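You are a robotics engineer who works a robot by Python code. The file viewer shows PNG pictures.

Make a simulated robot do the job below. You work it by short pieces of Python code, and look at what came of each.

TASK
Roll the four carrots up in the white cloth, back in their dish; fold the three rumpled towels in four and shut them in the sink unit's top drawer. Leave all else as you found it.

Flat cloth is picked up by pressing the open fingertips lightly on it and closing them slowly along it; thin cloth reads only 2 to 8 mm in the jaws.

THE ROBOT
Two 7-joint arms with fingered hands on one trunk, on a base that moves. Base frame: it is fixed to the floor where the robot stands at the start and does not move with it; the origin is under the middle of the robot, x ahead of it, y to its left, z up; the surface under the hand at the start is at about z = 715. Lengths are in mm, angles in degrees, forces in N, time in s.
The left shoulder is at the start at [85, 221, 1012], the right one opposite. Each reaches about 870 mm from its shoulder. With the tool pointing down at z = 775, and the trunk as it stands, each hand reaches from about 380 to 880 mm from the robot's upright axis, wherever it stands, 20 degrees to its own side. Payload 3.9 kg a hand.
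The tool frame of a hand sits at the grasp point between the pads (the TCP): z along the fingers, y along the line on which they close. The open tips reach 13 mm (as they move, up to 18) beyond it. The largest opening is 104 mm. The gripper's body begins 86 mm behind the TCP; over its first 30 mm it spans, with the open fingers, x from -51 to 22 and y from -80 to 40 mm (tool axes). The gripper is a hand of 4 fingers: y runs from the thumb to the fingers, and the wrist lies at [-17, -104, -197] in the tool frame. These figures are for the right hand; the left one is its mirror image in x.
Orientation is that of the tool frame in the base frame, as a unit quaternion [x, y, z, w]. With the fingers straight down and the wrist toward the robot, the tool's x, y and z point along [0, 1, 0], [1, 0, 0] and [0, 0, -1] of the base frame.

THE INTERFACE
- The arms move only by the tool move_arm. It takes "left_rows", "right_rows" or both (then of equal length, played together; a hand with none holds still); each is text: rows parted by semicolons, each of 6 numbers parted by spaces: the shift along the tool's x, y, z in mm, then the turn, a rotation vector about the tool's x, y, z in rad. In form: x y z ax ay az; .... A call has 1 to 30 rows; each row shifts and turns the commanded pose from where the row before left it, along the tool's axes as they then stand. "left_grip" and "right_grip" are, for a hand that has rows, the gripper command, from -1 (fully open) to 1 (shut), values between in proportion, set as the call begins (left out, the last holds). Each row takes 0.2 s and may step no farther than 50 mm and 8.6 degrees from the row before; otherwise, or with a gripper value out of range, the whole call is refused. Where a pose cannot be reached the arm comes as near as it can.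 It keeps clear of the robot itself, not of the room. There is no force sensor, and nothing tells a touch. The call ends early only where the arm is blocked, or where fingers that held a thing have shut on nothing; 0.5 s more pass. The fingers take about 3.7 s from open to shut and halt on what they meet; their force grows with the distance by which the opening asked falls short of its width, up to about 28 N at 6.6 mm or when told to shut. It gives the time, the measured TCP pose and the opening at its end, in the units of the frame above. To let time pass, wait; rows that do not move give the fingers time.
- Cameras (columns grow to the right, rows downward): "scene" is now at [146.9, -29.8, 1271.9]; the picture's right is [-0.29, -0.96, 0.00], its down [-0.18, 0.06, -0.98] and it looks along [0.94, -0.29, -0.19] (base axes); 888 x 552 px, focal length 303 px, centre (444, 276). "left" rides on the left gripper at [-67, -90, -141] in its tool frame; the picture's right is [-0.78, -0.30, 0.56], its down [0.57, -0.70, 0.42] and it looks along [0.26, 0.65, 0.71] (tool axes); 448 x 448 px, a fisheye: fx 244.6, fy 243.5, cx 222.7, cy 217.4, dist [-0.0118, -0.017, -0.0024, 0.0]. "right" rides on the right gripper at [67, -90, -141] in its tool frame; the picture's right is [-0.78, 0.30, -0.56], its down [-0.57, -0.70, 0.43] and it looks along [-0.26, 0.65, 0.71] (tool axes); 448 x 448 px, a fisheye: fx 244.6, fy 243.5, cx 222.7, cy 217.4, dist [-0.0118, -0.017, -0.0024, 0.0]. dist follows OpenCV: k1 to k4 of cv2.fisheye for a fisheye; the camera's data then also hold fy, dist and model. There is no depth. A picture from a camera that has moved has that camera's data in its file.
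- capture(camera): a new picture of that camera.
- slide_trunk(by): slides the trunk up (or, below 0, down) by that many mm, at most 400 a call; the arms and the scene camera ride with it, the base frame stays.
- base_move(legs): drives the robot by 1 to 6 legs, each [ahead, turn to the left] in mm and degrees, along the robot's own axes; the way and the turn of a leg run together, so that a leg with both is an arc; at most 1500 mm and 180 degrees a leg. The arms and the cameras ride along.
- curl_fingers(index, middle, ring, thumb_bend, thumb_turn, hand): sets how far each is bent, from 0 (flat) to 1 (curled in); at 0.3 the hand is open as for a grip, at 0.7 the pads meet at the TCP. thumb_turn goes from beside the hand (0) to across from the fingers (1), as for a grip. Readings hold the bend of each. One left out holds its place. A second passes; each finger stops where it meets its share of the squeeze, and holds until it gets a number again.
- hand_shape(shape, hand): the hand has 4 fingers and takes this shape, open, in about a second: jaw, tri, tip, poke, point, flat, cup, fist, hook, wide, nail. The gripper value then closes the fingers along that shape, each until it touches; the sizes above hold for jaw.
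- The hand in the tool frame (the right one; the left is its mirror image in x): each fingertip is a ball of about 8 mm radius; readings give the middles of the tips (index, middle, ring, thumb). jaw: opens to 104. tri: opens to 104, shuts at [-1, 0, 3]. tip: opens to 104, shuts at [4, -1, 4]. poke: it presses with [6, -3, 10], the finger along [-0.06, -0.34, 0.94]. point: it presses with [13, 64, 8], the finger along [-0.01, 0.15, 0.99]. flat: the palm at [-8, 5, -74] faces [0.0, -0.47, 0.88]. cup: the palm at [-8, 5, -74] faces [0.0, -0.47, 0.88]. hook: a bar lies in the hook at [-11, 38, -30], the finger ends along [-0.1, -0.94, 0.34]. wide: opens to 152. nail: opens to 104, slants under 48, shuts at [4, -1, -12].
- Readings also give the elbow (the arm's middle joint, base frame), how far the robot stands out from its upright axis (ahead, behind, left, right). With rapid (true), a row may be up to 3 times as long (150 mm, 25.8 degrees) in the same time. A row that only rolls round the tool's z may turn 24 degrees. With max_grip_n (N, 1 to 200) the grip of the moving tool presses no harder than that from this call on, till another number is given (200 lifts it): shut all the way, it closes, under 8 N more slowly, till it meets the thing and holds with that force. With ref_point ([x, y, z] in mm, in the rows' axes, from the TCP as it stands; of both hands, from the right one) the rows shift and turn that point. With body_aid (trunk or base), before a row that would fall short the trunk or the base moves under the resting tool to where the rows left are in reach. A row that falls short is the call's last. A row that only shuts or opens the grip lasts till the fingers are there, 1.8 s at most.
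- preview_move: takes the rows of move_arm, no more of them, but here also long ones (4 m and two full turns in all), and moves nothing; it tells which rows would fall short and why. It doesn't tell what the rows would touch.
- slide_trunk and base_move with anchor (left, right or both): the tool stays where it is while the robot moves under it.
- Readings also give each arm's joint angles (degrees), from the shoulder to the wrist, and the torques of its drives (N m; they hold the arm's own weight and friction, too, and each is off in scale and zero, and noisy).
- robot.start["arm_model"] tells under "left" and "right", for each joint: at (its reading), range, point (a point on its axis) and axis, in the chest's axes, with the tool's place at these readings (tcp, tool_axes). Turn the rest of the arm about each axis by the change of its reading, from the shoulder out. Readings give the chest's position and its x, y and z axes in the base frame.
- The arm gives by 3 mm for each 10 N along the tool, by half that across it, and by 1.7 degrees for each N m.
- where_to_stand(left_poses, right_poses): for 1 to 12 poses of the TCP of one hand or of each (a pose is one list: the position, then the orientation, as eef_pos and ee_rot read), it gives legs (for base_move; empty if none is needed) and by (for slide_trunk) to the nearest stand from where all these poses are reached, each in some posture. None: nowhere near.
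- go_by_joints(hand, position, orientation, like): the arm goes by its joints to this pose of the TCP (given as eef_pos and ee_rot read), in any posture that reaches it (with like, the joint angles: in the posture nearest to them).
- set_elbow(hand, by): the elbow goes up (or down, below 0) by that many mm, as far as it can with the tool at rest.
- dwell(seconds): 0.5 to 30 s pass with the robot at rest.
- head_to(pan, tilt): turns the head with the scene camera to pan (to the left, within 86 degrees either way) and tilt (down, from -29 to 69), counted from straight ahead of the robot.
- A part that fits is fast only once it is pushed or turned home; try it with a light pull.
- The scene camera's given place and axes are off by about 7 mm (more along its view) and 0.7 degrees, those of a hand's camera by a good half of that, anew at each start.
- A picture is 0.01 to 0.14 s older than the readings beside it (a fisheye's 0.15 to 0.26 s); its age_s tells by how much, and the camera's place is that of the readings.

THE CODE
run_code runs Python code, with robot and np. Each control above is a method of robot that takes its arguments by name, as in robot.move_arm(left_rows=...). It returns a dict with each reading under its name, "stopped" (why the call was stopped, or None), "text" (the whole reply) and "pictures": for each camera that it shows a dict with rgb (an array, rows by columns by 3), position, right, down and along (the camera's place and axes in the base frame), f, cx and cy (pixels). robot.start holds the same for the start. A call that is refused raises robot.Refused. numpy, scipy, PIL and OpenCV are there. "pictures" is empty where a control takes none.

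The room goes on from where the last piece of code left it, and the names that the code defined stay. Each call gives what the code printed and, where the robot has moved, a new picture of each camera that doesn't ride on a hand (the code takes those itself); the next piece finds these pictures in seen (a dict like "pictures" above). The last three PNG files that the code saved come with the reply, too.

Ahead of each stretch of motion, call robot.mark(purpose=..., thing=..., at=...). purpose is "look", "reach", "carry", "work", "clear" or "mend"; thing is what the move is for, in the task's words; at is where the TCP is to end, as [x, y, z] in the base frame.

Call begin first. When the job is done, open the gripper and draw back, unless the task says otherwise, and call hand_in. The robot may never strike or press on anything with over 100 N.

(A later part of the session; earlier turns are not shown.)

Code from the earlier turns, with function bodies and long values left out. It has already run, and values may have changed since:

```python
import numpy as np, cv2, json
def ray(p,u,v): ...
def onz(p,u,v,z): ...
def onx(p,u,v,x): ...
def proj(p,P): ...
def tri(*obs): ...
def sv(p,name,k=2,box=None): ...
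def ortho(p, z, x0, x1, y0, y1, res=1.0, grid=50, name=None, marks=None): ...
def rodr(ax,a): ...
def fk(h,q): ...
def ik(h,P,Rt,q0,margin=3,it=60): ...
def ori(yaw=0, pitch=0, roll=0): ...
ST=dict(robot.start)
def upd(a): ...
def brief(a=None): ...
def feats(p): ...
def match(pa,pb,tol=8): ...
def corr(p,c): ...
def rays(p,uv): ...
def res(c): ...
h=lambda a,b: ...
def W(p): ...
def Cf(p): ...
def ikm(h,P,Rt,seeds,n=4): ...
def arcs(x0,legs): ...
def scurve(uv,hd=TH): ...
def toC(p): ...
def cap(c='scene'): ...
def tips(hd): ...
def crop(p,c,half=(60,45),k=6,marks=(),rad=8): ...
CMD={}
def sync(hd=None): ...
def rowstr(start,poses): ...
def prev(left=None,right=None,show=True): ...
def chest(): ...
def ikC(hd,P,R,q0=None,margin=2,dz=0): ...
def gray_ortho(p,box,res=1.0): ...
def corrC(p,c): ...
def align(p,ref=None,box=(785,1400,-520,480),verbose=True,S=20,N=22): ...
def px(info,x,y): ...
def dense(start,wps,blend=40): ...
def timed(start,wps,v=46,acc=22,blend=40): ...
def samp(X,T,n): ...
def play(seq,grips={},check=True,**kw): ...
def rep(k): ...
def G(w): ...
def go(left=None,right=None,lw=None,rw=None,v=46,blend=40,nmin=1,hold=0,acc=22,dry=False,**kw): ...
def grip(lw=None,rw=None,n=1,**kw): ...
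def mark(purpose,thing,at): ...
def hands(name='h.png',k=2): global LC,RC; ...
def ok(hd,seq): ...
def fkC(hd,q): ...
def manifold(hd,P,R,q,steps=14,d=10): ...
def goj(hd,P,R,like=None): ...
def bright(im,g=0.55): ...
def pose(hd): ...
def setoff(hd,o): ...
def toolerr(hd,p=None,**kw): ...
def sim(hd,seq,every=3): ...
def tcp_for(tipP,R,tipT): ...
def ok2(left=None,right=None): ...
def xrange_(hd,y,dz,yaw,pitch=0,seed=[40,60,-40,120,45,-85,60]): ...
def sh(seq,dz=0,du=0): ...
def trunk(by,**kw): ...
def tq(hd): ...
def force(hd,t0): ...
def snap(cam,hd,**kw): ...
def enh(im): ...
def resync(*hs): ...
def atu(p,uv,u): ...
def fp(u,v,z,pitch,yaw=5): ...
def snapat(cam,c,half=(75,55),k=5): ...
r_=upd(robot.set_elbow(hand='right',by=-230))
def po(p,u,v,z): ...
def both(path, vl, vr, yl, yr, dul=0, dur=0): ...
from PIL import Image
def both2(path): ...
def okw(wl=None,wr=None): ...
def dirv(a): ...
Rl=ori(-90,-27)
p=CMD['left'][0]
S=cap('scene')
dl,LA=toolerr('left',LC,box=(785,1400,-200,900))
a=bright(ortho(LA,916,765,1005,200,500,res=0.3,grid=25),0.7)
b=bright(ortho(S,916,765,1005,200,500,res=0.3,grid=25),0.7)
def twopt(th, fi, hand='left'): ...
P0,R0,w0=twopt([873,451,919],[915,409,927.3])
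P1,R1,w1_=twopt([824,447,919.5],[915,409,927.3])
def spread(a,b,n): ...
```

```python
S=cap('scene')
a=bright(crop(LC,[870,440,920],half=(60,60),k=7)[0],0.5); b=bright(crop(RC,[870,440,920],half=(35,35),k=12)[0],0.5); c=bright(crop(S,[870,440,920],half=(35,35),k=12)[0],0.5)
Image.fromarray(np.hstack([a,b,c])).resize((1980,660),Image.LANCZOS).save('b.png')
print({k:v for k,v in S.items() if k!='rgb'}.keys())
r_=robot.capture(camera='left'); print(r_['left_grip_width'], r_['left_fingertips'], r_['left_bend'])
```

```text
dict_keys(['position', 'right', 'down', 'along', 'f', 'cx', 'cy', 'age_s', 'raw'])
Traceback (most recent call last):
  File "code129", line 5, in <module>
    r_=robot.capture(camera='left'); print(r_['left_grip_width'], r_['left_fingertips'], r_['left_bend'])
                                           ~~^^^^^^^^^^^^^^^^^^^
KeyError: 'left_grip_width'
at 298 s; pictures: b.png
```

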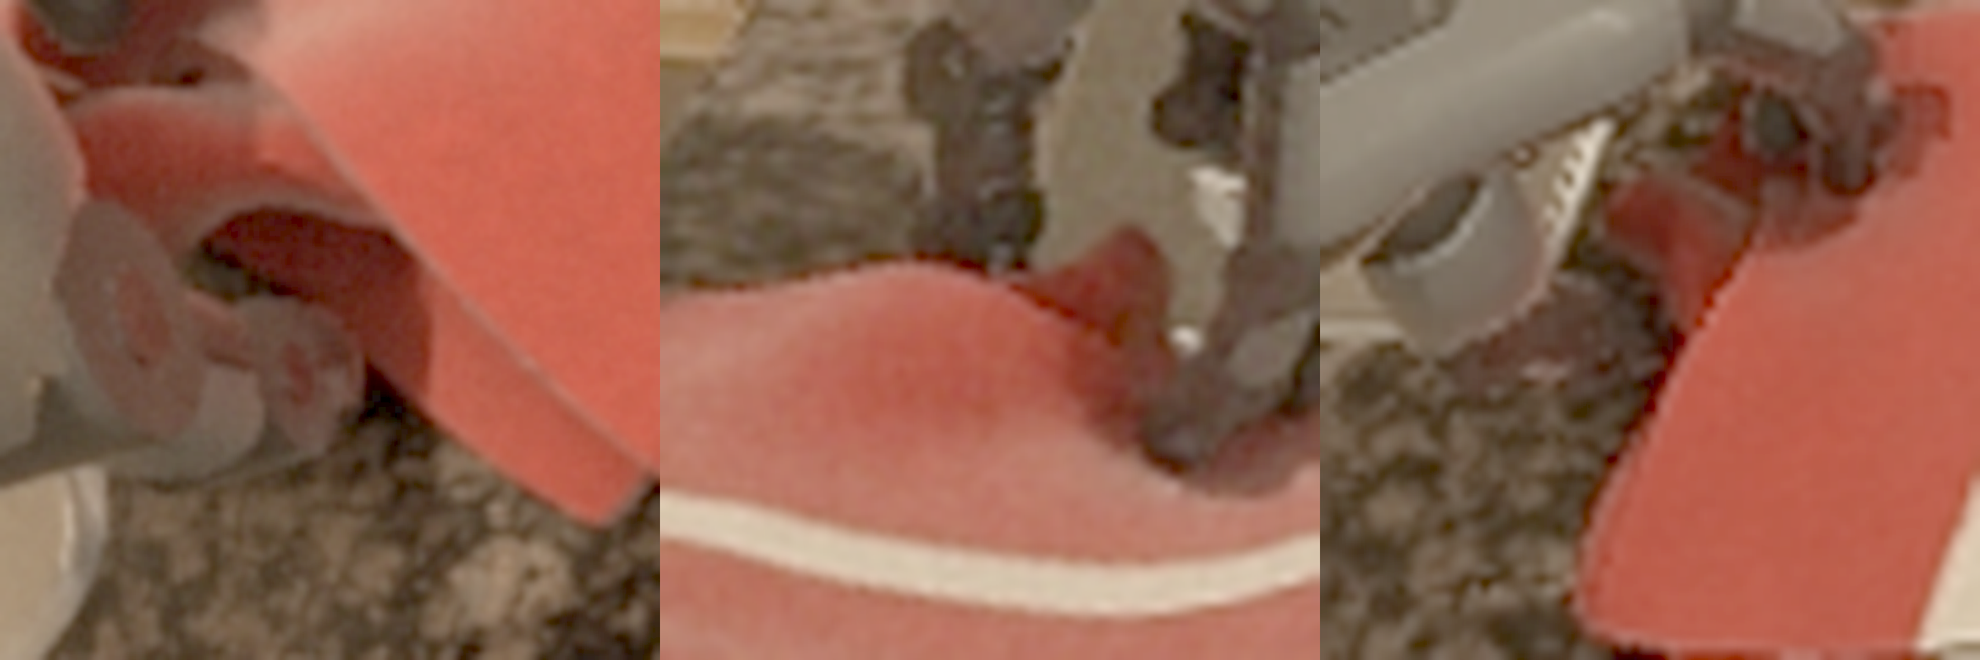

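```python
Rr=ori(25,0.5); pr=np.array([880,262,936.])
wl=[([881,432,960],ori(-30,5),0.6),([880,478,985],ori(-85,-12))]
wr=[([900,220,1000],ori(35,0)),(pr+[0,0,25],Rr)]
seq=go(wl,wr,v=36,acc=16,blend=20,dry=True); sim('right',seq['right'])
go(wl,wr,v=36,acc=16,blend=20,rw=70)
S=cap('scene'); hands('h.png',2)
dl,LA=toolerr('left',LC,box=(785,1400,-200,900)); dr,RA=toolerr('right',RC)
a=bright(ortho(LA,914,765,1005,200,500,res=0.3,grid=25),0.7); b=bright(ortho(S,914,765,1005,200,500,res=0.3,grid=25),0.7)
Image.fromarray(np.hstack([a,b])).save('a.png')
```

```text
13 rows: ['every row is in reach', 'left fingertips at the last pose, as now bent (base frame): [[920.0, 362.0, 978.0], [940.0, 363.0, 979.0], [959.0, 383.0, 1049.0], [929.0, 409.0, 990.0]]']
right [ 948.   75. 1000.] [ 101   68 -129  126   22  -17   78] 0.1 elb [ 750. -270. 1398.]
right [ 933.  121. 1000.] [  99   61 -123  128   23  -28   86] 0.0 elb [ 774. -245. 1389.]
right [ 912.  184. 1000.] [  99   49 -118  128   28  -41   96] 0.0 elb [ 807. -193. 1380.]
right [891. 240. 982.] [  97   35 -113  124   31  -54  107] 0.0 elb [ 831. -131. 1355.]
right [880. 262. 961.] [  94   28 -112  120   31  -61  113] 0.1 elb [ 837.  -99. 1331.]
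left at [878.7 478.5 985.1] err [-1.3  0.5  0.1] [-0.1 -0.1  0. ] w 59.9 q [3, 72, -7, 119, 93, -81, -56] t 301.3
right at [881.2 261.3 960.4] err [ 1.2 -0.7 -0.6] [-0.   0.1 -0.1] w 70.3 q [95, 28, -113, 120, 32, -60, 114] t 301.3
n 64 med 0.1 c [-0.07  0.43 -0.33 -6.82  3.17 -1.7 ]
left camera says TCP shift [-8.3  2.6 -2.2] OFF [-9.   0.5 -3.1]
n 91 med 0.07 c [ 0.36 -0.8   0.37  0.19  1.19 -2.45]
right camera says TCP shift [ 2.3  2.8 -1. ] OFF [4.  1.6 0.3]
at 301 s; pictures: scene, h.png, a.png
```

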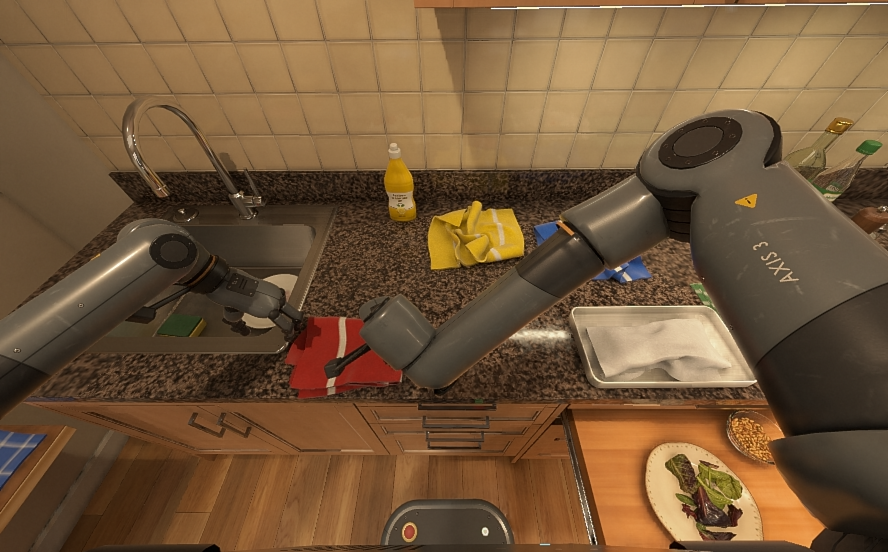

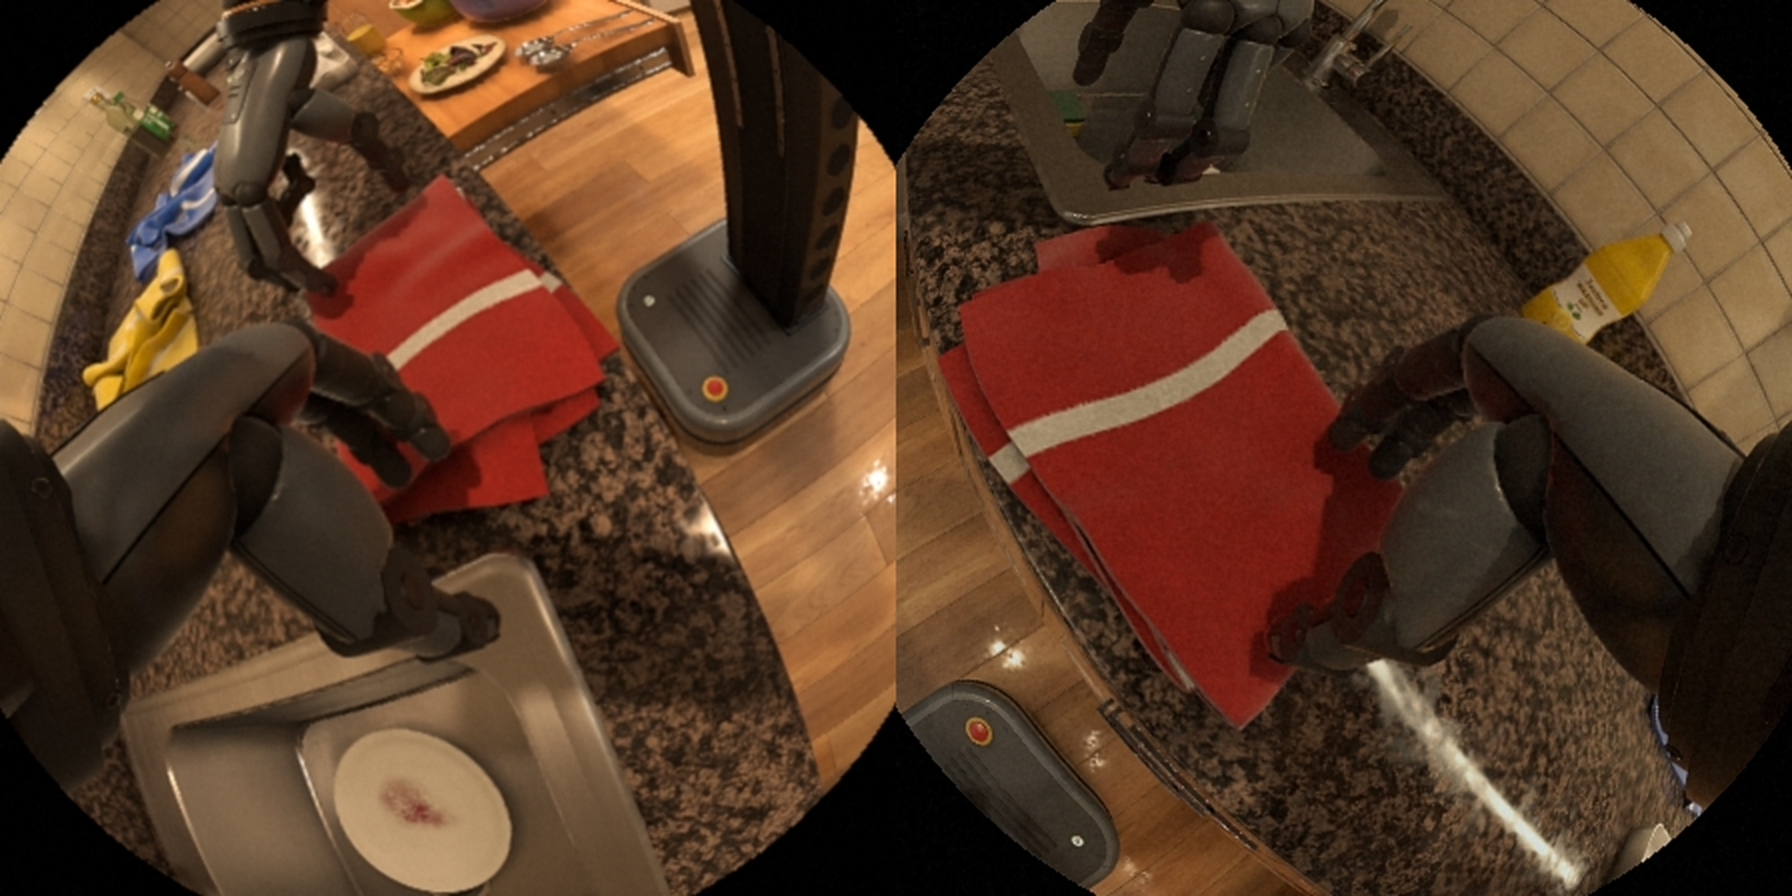

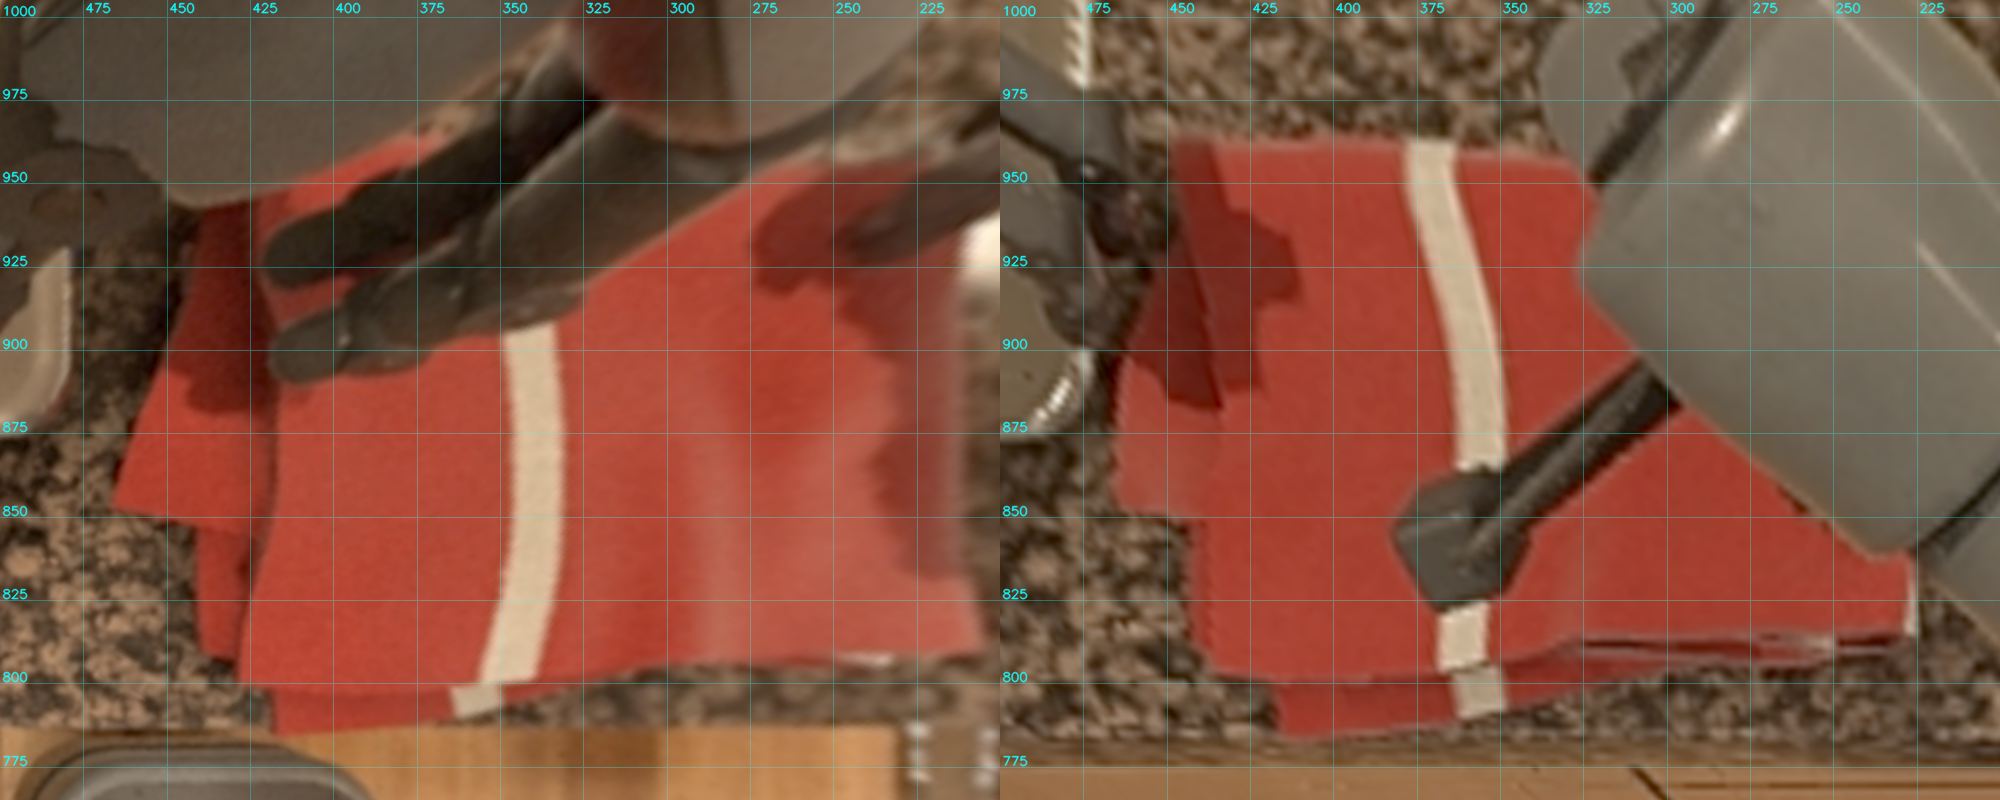

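```python
setoff('left',(-8.3,2.6,-2.5)); setoff('right',(2.8,2.5,-0.3))
FL=np.array(ST['left_fingertips']); fm=(FL[0]+FL[1])/2
Rl=ori(-88,-7); a0=tcp_for([870,447,919.3],Rl,fm); a1=tcp_for([826,443,919.8],Rl,fm)
pr=np.array([880,285,930.]); 
go([(a0+[0,0,22],Rl),(a0,Rl,0.22)],[(pr+[0,-3,18],Rr),(pr,Rr,0.22)],v=30,acc=14,blend=15)
print(tips('left').round(1))
hands('h0.png',2)
go([(a1,Rl)],v=8,acc=6)
hands('h.png',2)
```

```text
left at [867.3 483.2 929.9] err [-1.  -0.8  2. ] [-0.1  0.1 -0.2] w 59.8 q [-1, 67, -9, 113, 93, -78, -67] t 302.9
right at [880.6 284.3 931.1] err [ 0.6 -0.7  1.1] [ 0.  -0.1 -0.1] w 70.6 q [92, 22, -114, 113, 30, -60, 115] t 302.9
[[858.5 445.9 921.9]
 [879.1 446.5 920.8]
 [897.  485.  985.1]
 [865.4 522.8 931.6]]
left at [823.1 479.9 929.3] err [-1.2 -0.1  0.9] [-0.5 -0.2 -0.1] w 60.8 q [-13, 70, -2, 122, 94, -74, -67] t 304.8
at 305 s; pictures: scene, h0.png, h.png
```

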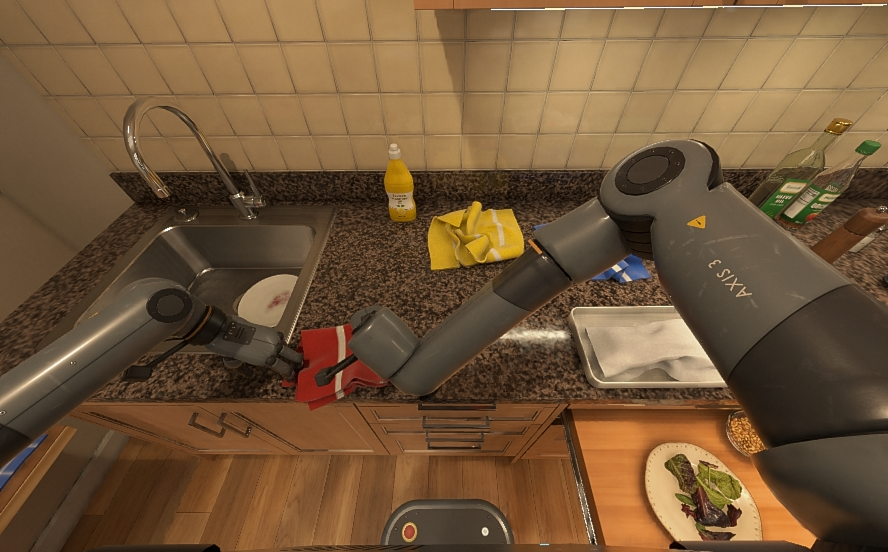

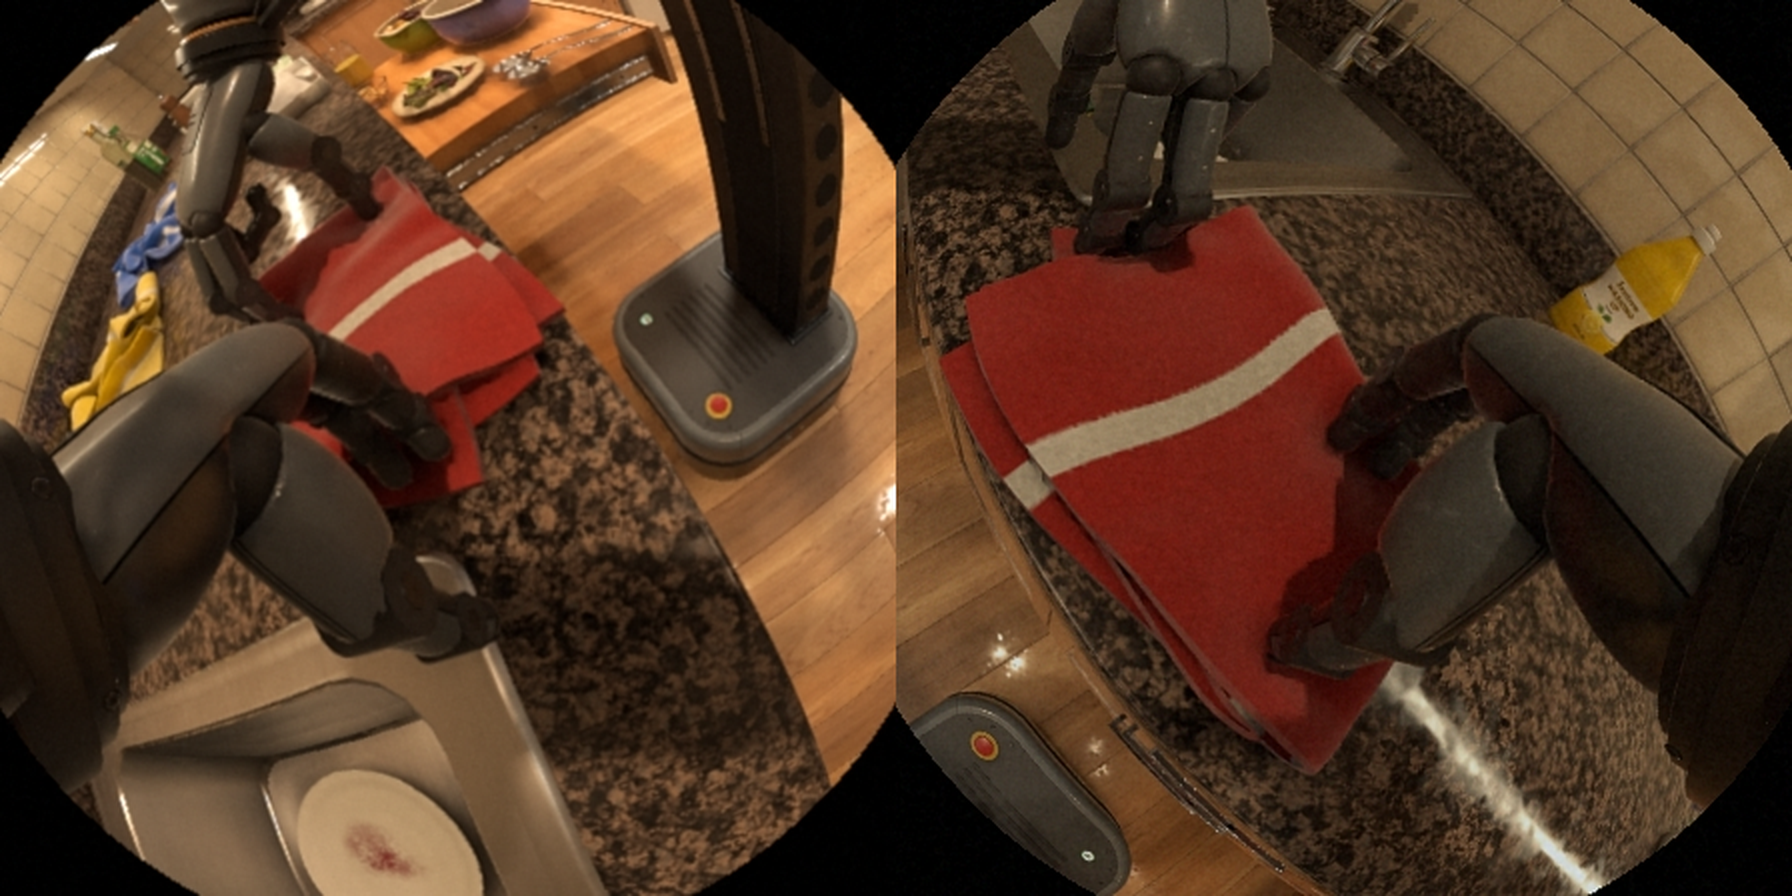

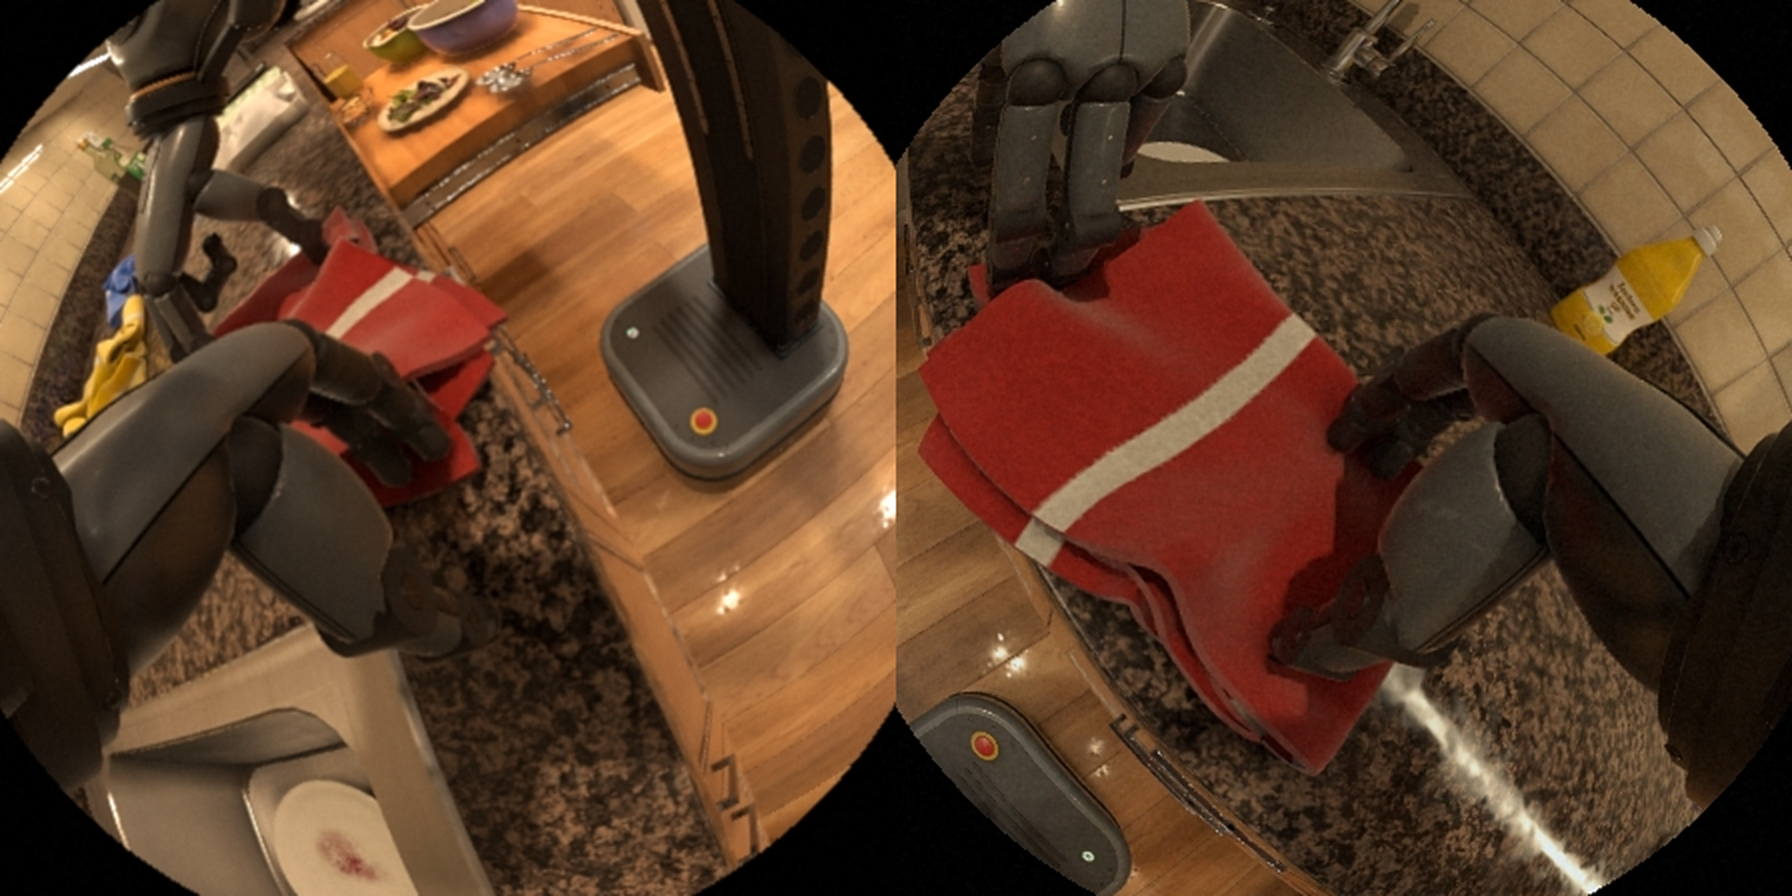

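```python
a2=a1+[42,3,-0.3]; a3=a2+[120,0,0]
wl=[(a2,Rl),(a3,Rl)]; wr=[(pr+[2,0,-0.6],Rr),(pr+[122,0,-0.6],Rr)]
rl=[(a1+(a2-a1)*s,Rl) for s in (0.15,0.45,0.8)]+[(a2+(a3-a2)*s,Rl) for s in (0.04,0.16,0.32,0.5,0.68,0.84,0.95,1)]
rr=[(pr+[0,0,-0.6],Rr)]*3+[(pr+[120*s,0,-0.6],Rr) for s in (0.04,0.16,0.32,0.5,0.68,0.84,0.95,1)]
play({'left':rl,'right':rr})
S=cap('scene'); hands('h.png',2)
```

```text
left at [984.9 482.4 929.8] err [-1.4 -0.6  1.7] [-0.1  0.1 -0.4] w 60.3 q [26, 56, -22, 87, 89, -85, -72] t 307.6
right at [999.8 285.7 930.6] err [-0.2  0.7  1.2] [0.1 0.  0. ] w 50.4 q [93, 21, -114, 94, 40, -44, 102] t 307.6
at 308 s; pictures: scene, h.png
```

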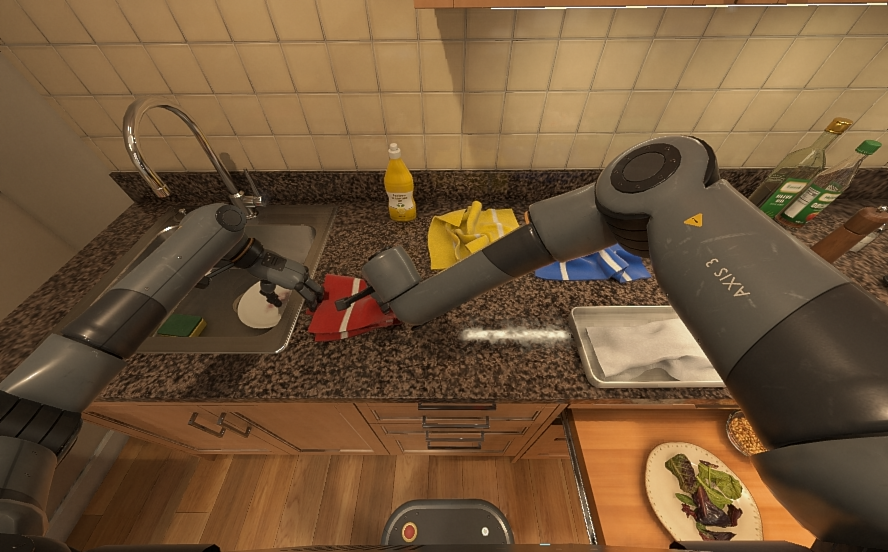

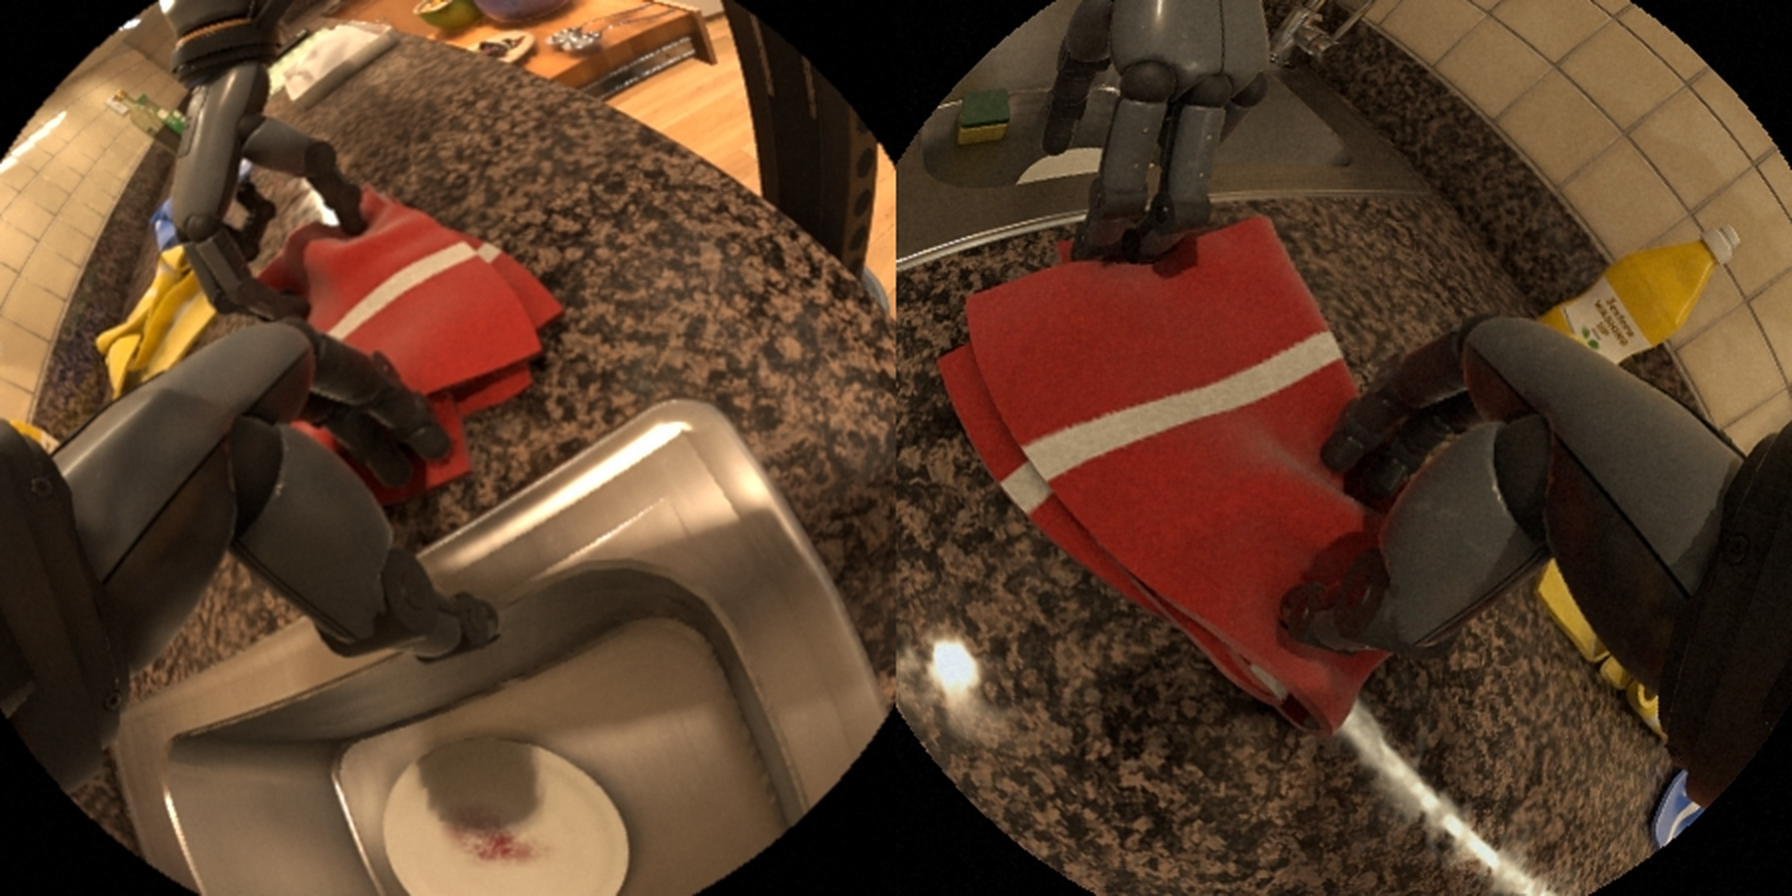

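```python
go([(a3+[0,2,25],Rl,0.6),([1000,455,965],ori(-25,0.5))],[(pr+[120,0,22],Rr)],v=36,acc=16,blend=15,lw=46)
sync('right') if ST['stopped'] else None
S=cap('scene'); hands('h.png',2)
dl,LA=toolerr('left',LC,box=(785,1400,-200,900))
a=bright(ortho(LA,912,880,1120,200,500,res=0.3,grid=25),0.7); b=bright(ortho(S,912,880,1120,200,500,res=0.3,grid=25),0.7)
Image.fromarray(np.hstack([a,b])).save('a.png')
```

```text
left at [999.1 454.6 965. ] err [-0.9 -0.4  0. ] [ 0.  -0.1 -0. ] w 45.2 q [7, 56, -14, 113, 54, -60, 4] t 310.8
right at [1000.3  285.1  951. ] err [ 0.3  0.1 -1. ] [ 0.   0.2 -0.1] w 69.4 q [95, 23, -112, 96, 42, -45, 100] t 310.8
n 70 med 0.09 c [ 0.08  0.83 -0.91 -7.77  2.31 -0.85]
left camera says TCP shift [-9.4  0.8 -2.4] OFF [-8.3  2.6 -2.5]
at 311 s; pictures: scene, h.png, a.png
```

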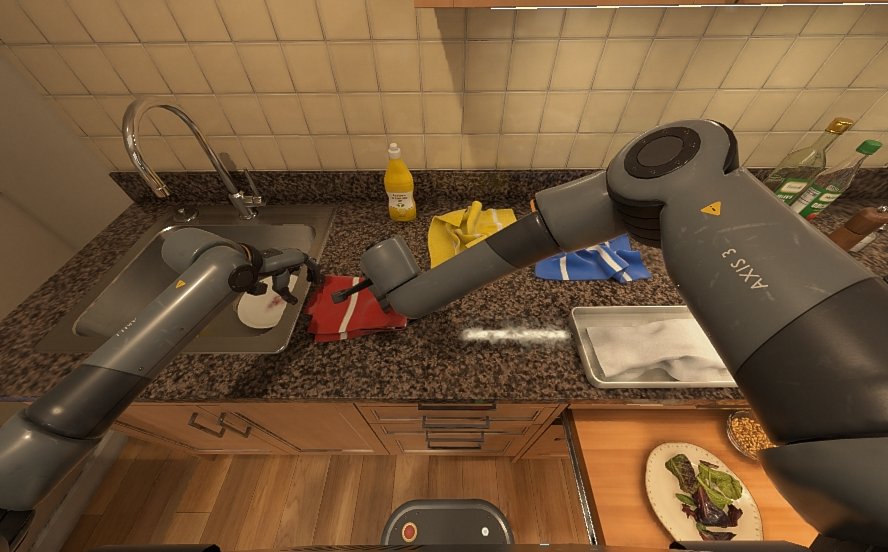

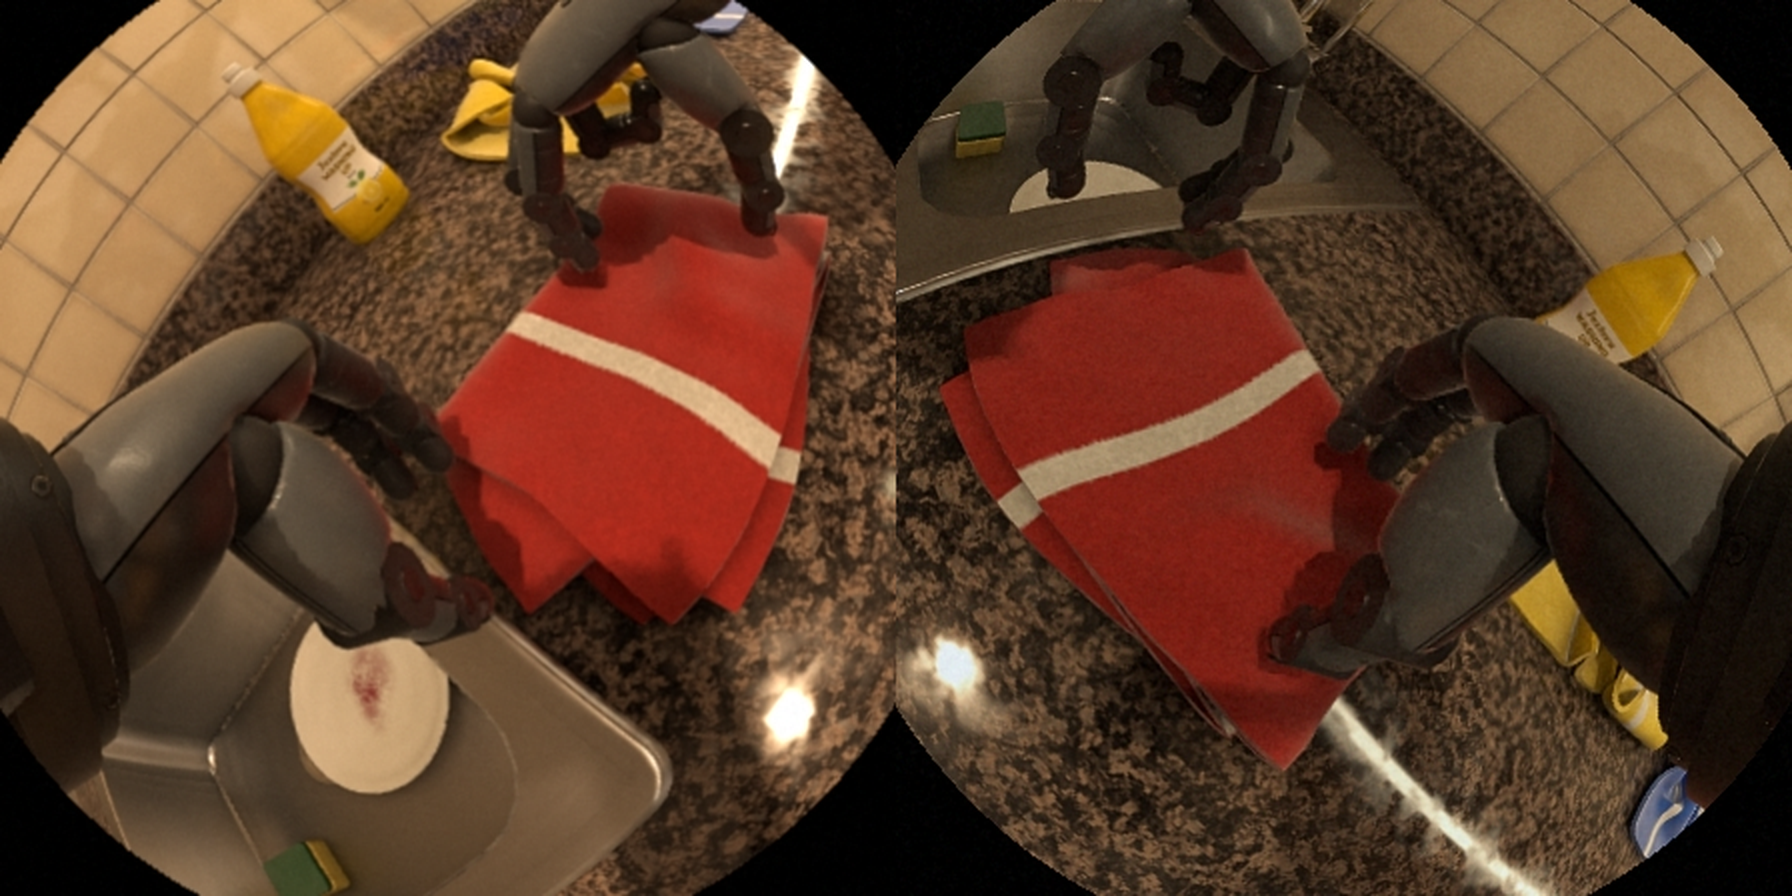

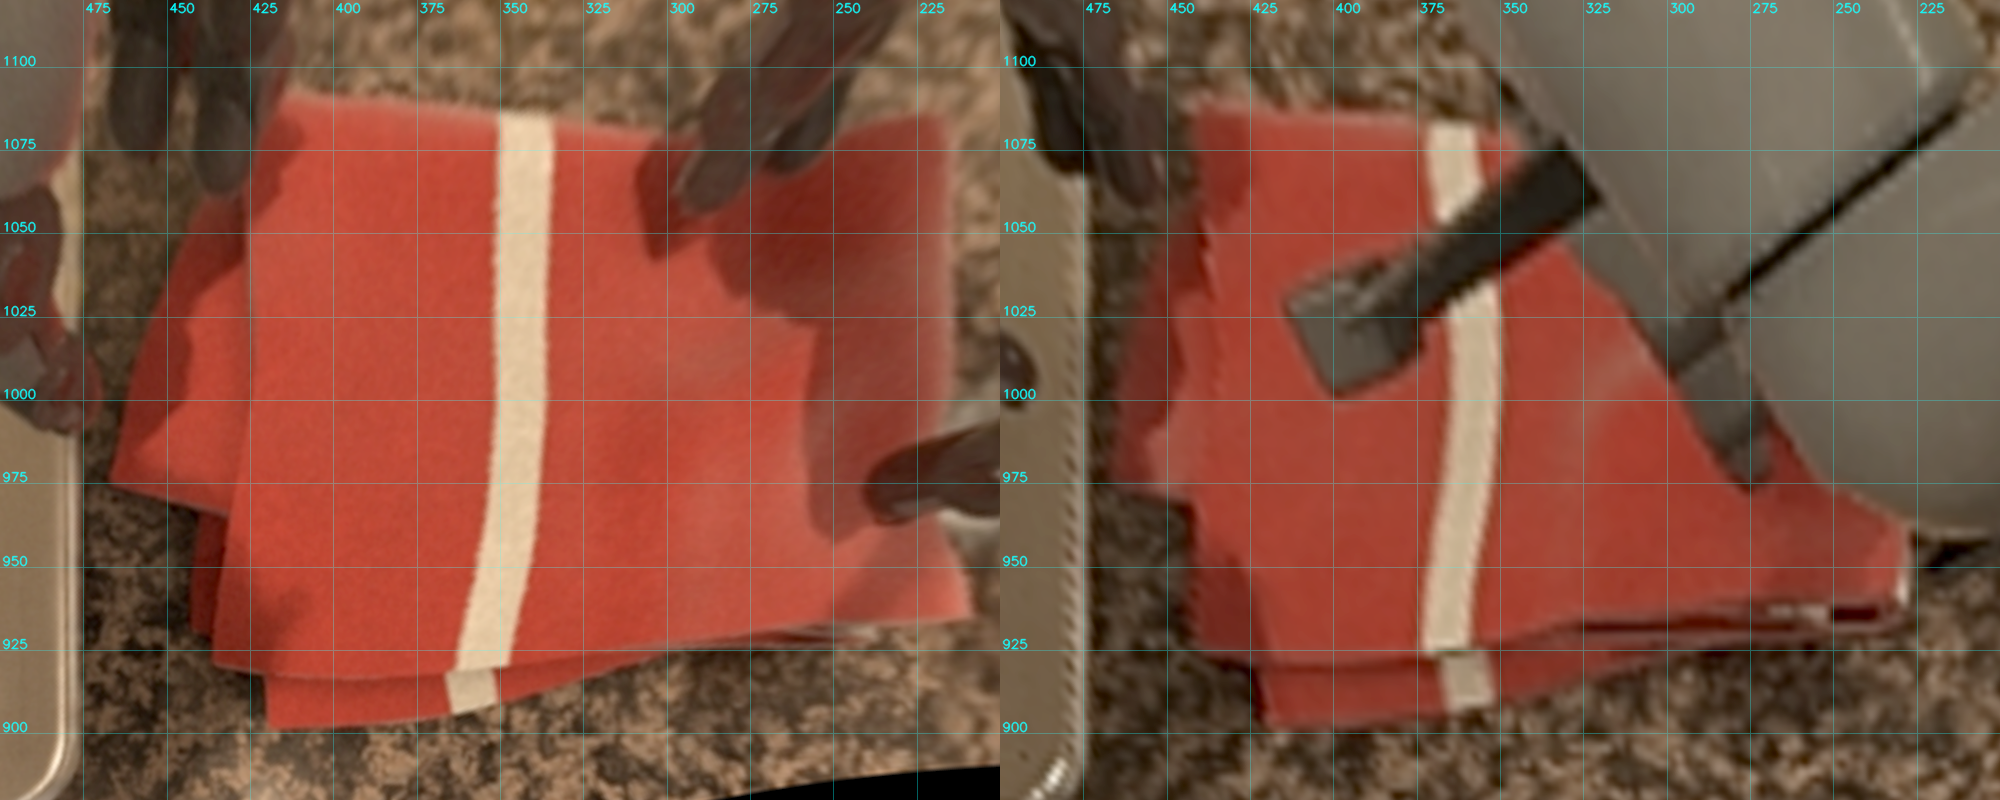

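```python
setoff('left',(-9.3,0.8,-2.5))
P0,R0,w0=twopt([983,457,918.0],[1039,450,918.2]); print(P0,w0)
go([(P0+[0,0,16],R0,0.6),(P0,R0,0.22)],v=30,acc=14,blend=12,lw=w0)
print(tips('left').round(1)); hands('h0.png',2)
```

```text
[1011.55347504  453.43081562  921.50718049] 39.73615862193316
left at [1011.3  453.   925. ] err [-0.3 -0.4  3.5] [-0.1 -0.3  0. ] w 40.0 q [6, 48, -18, 109, 33, -60, 24] t 313.1
[[1037.6  440.7  921.4]
 [1039.3  460.2  921.6]
 [1006.7  483.6  979.6]
 [ 983.9  456.2  921.6]]
at 313 s; pictures: scene, h0.png
```

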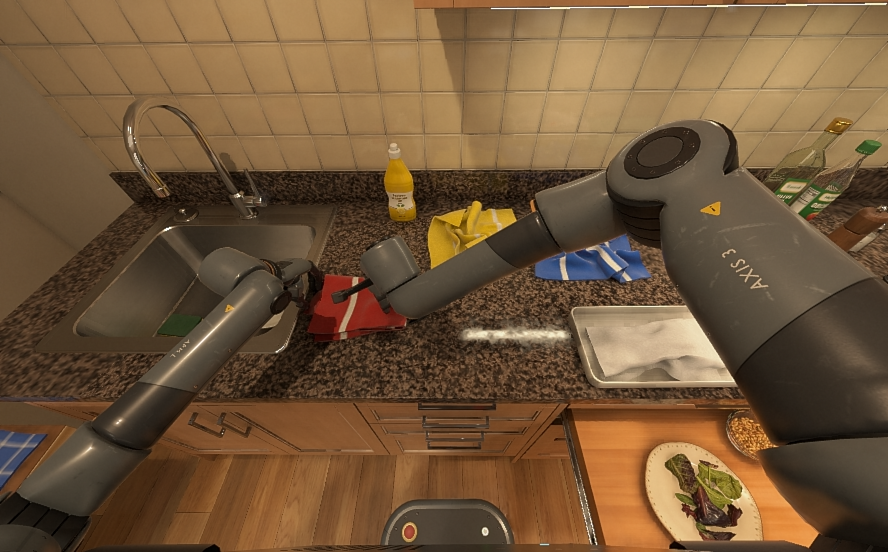

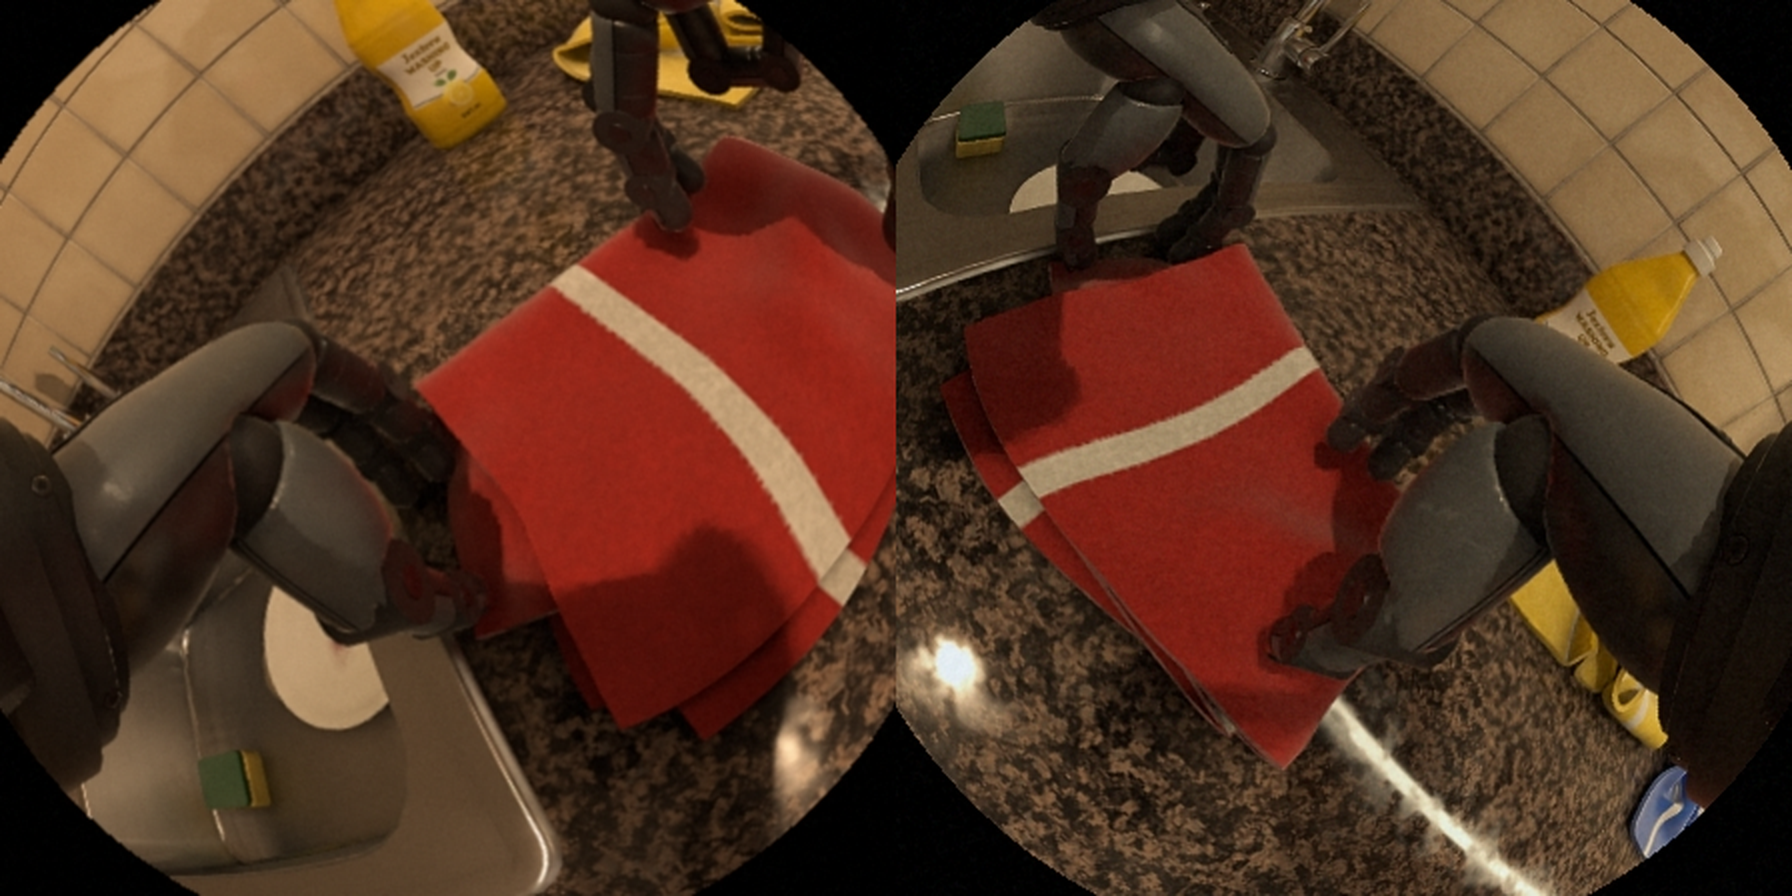

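```python
pr=np.array([1000,280,930.])
rr=[(np.array([1000,285-5*s,952-22*s]),Rr) for s in (0.15,0.4,0.65,0.85,0.95,1,1,1,1,1)]
play({'left':[(P0,R0)]*10,'right':rr},{'left':G(0)},check=False,max_grip_n=7)
hands('h0.png',2)
go([(P0+[-6,-3,28],R0)],v=10,acc=6,lw=0,max_grip_n=200)
hands('h.png',2)
```

```text
left at [1011.   452.6  925.3] err [-0.6 -0.9  3.8] [-0.1 -0.3  0. ] w 0.0 q [6, 48, -18, 109, 33, -60, 24] t 315.5
right at [1000.   280.4  930.7] err [-0.   0.4  0.7] [ 0.1  0.  -0.1] w 70.0 q [92, 22, -114, 94, 39, -44, 102] t 315.5
left at [1004.1  450.8  950.2] err [-1.4  0.4  0.7] [-0. -0.  0.] w 0.0 q [6, 49, -16, 113, 34, -64, 25] t 317.0
at 317 s; pictures: scene, h0.png, h.png
```

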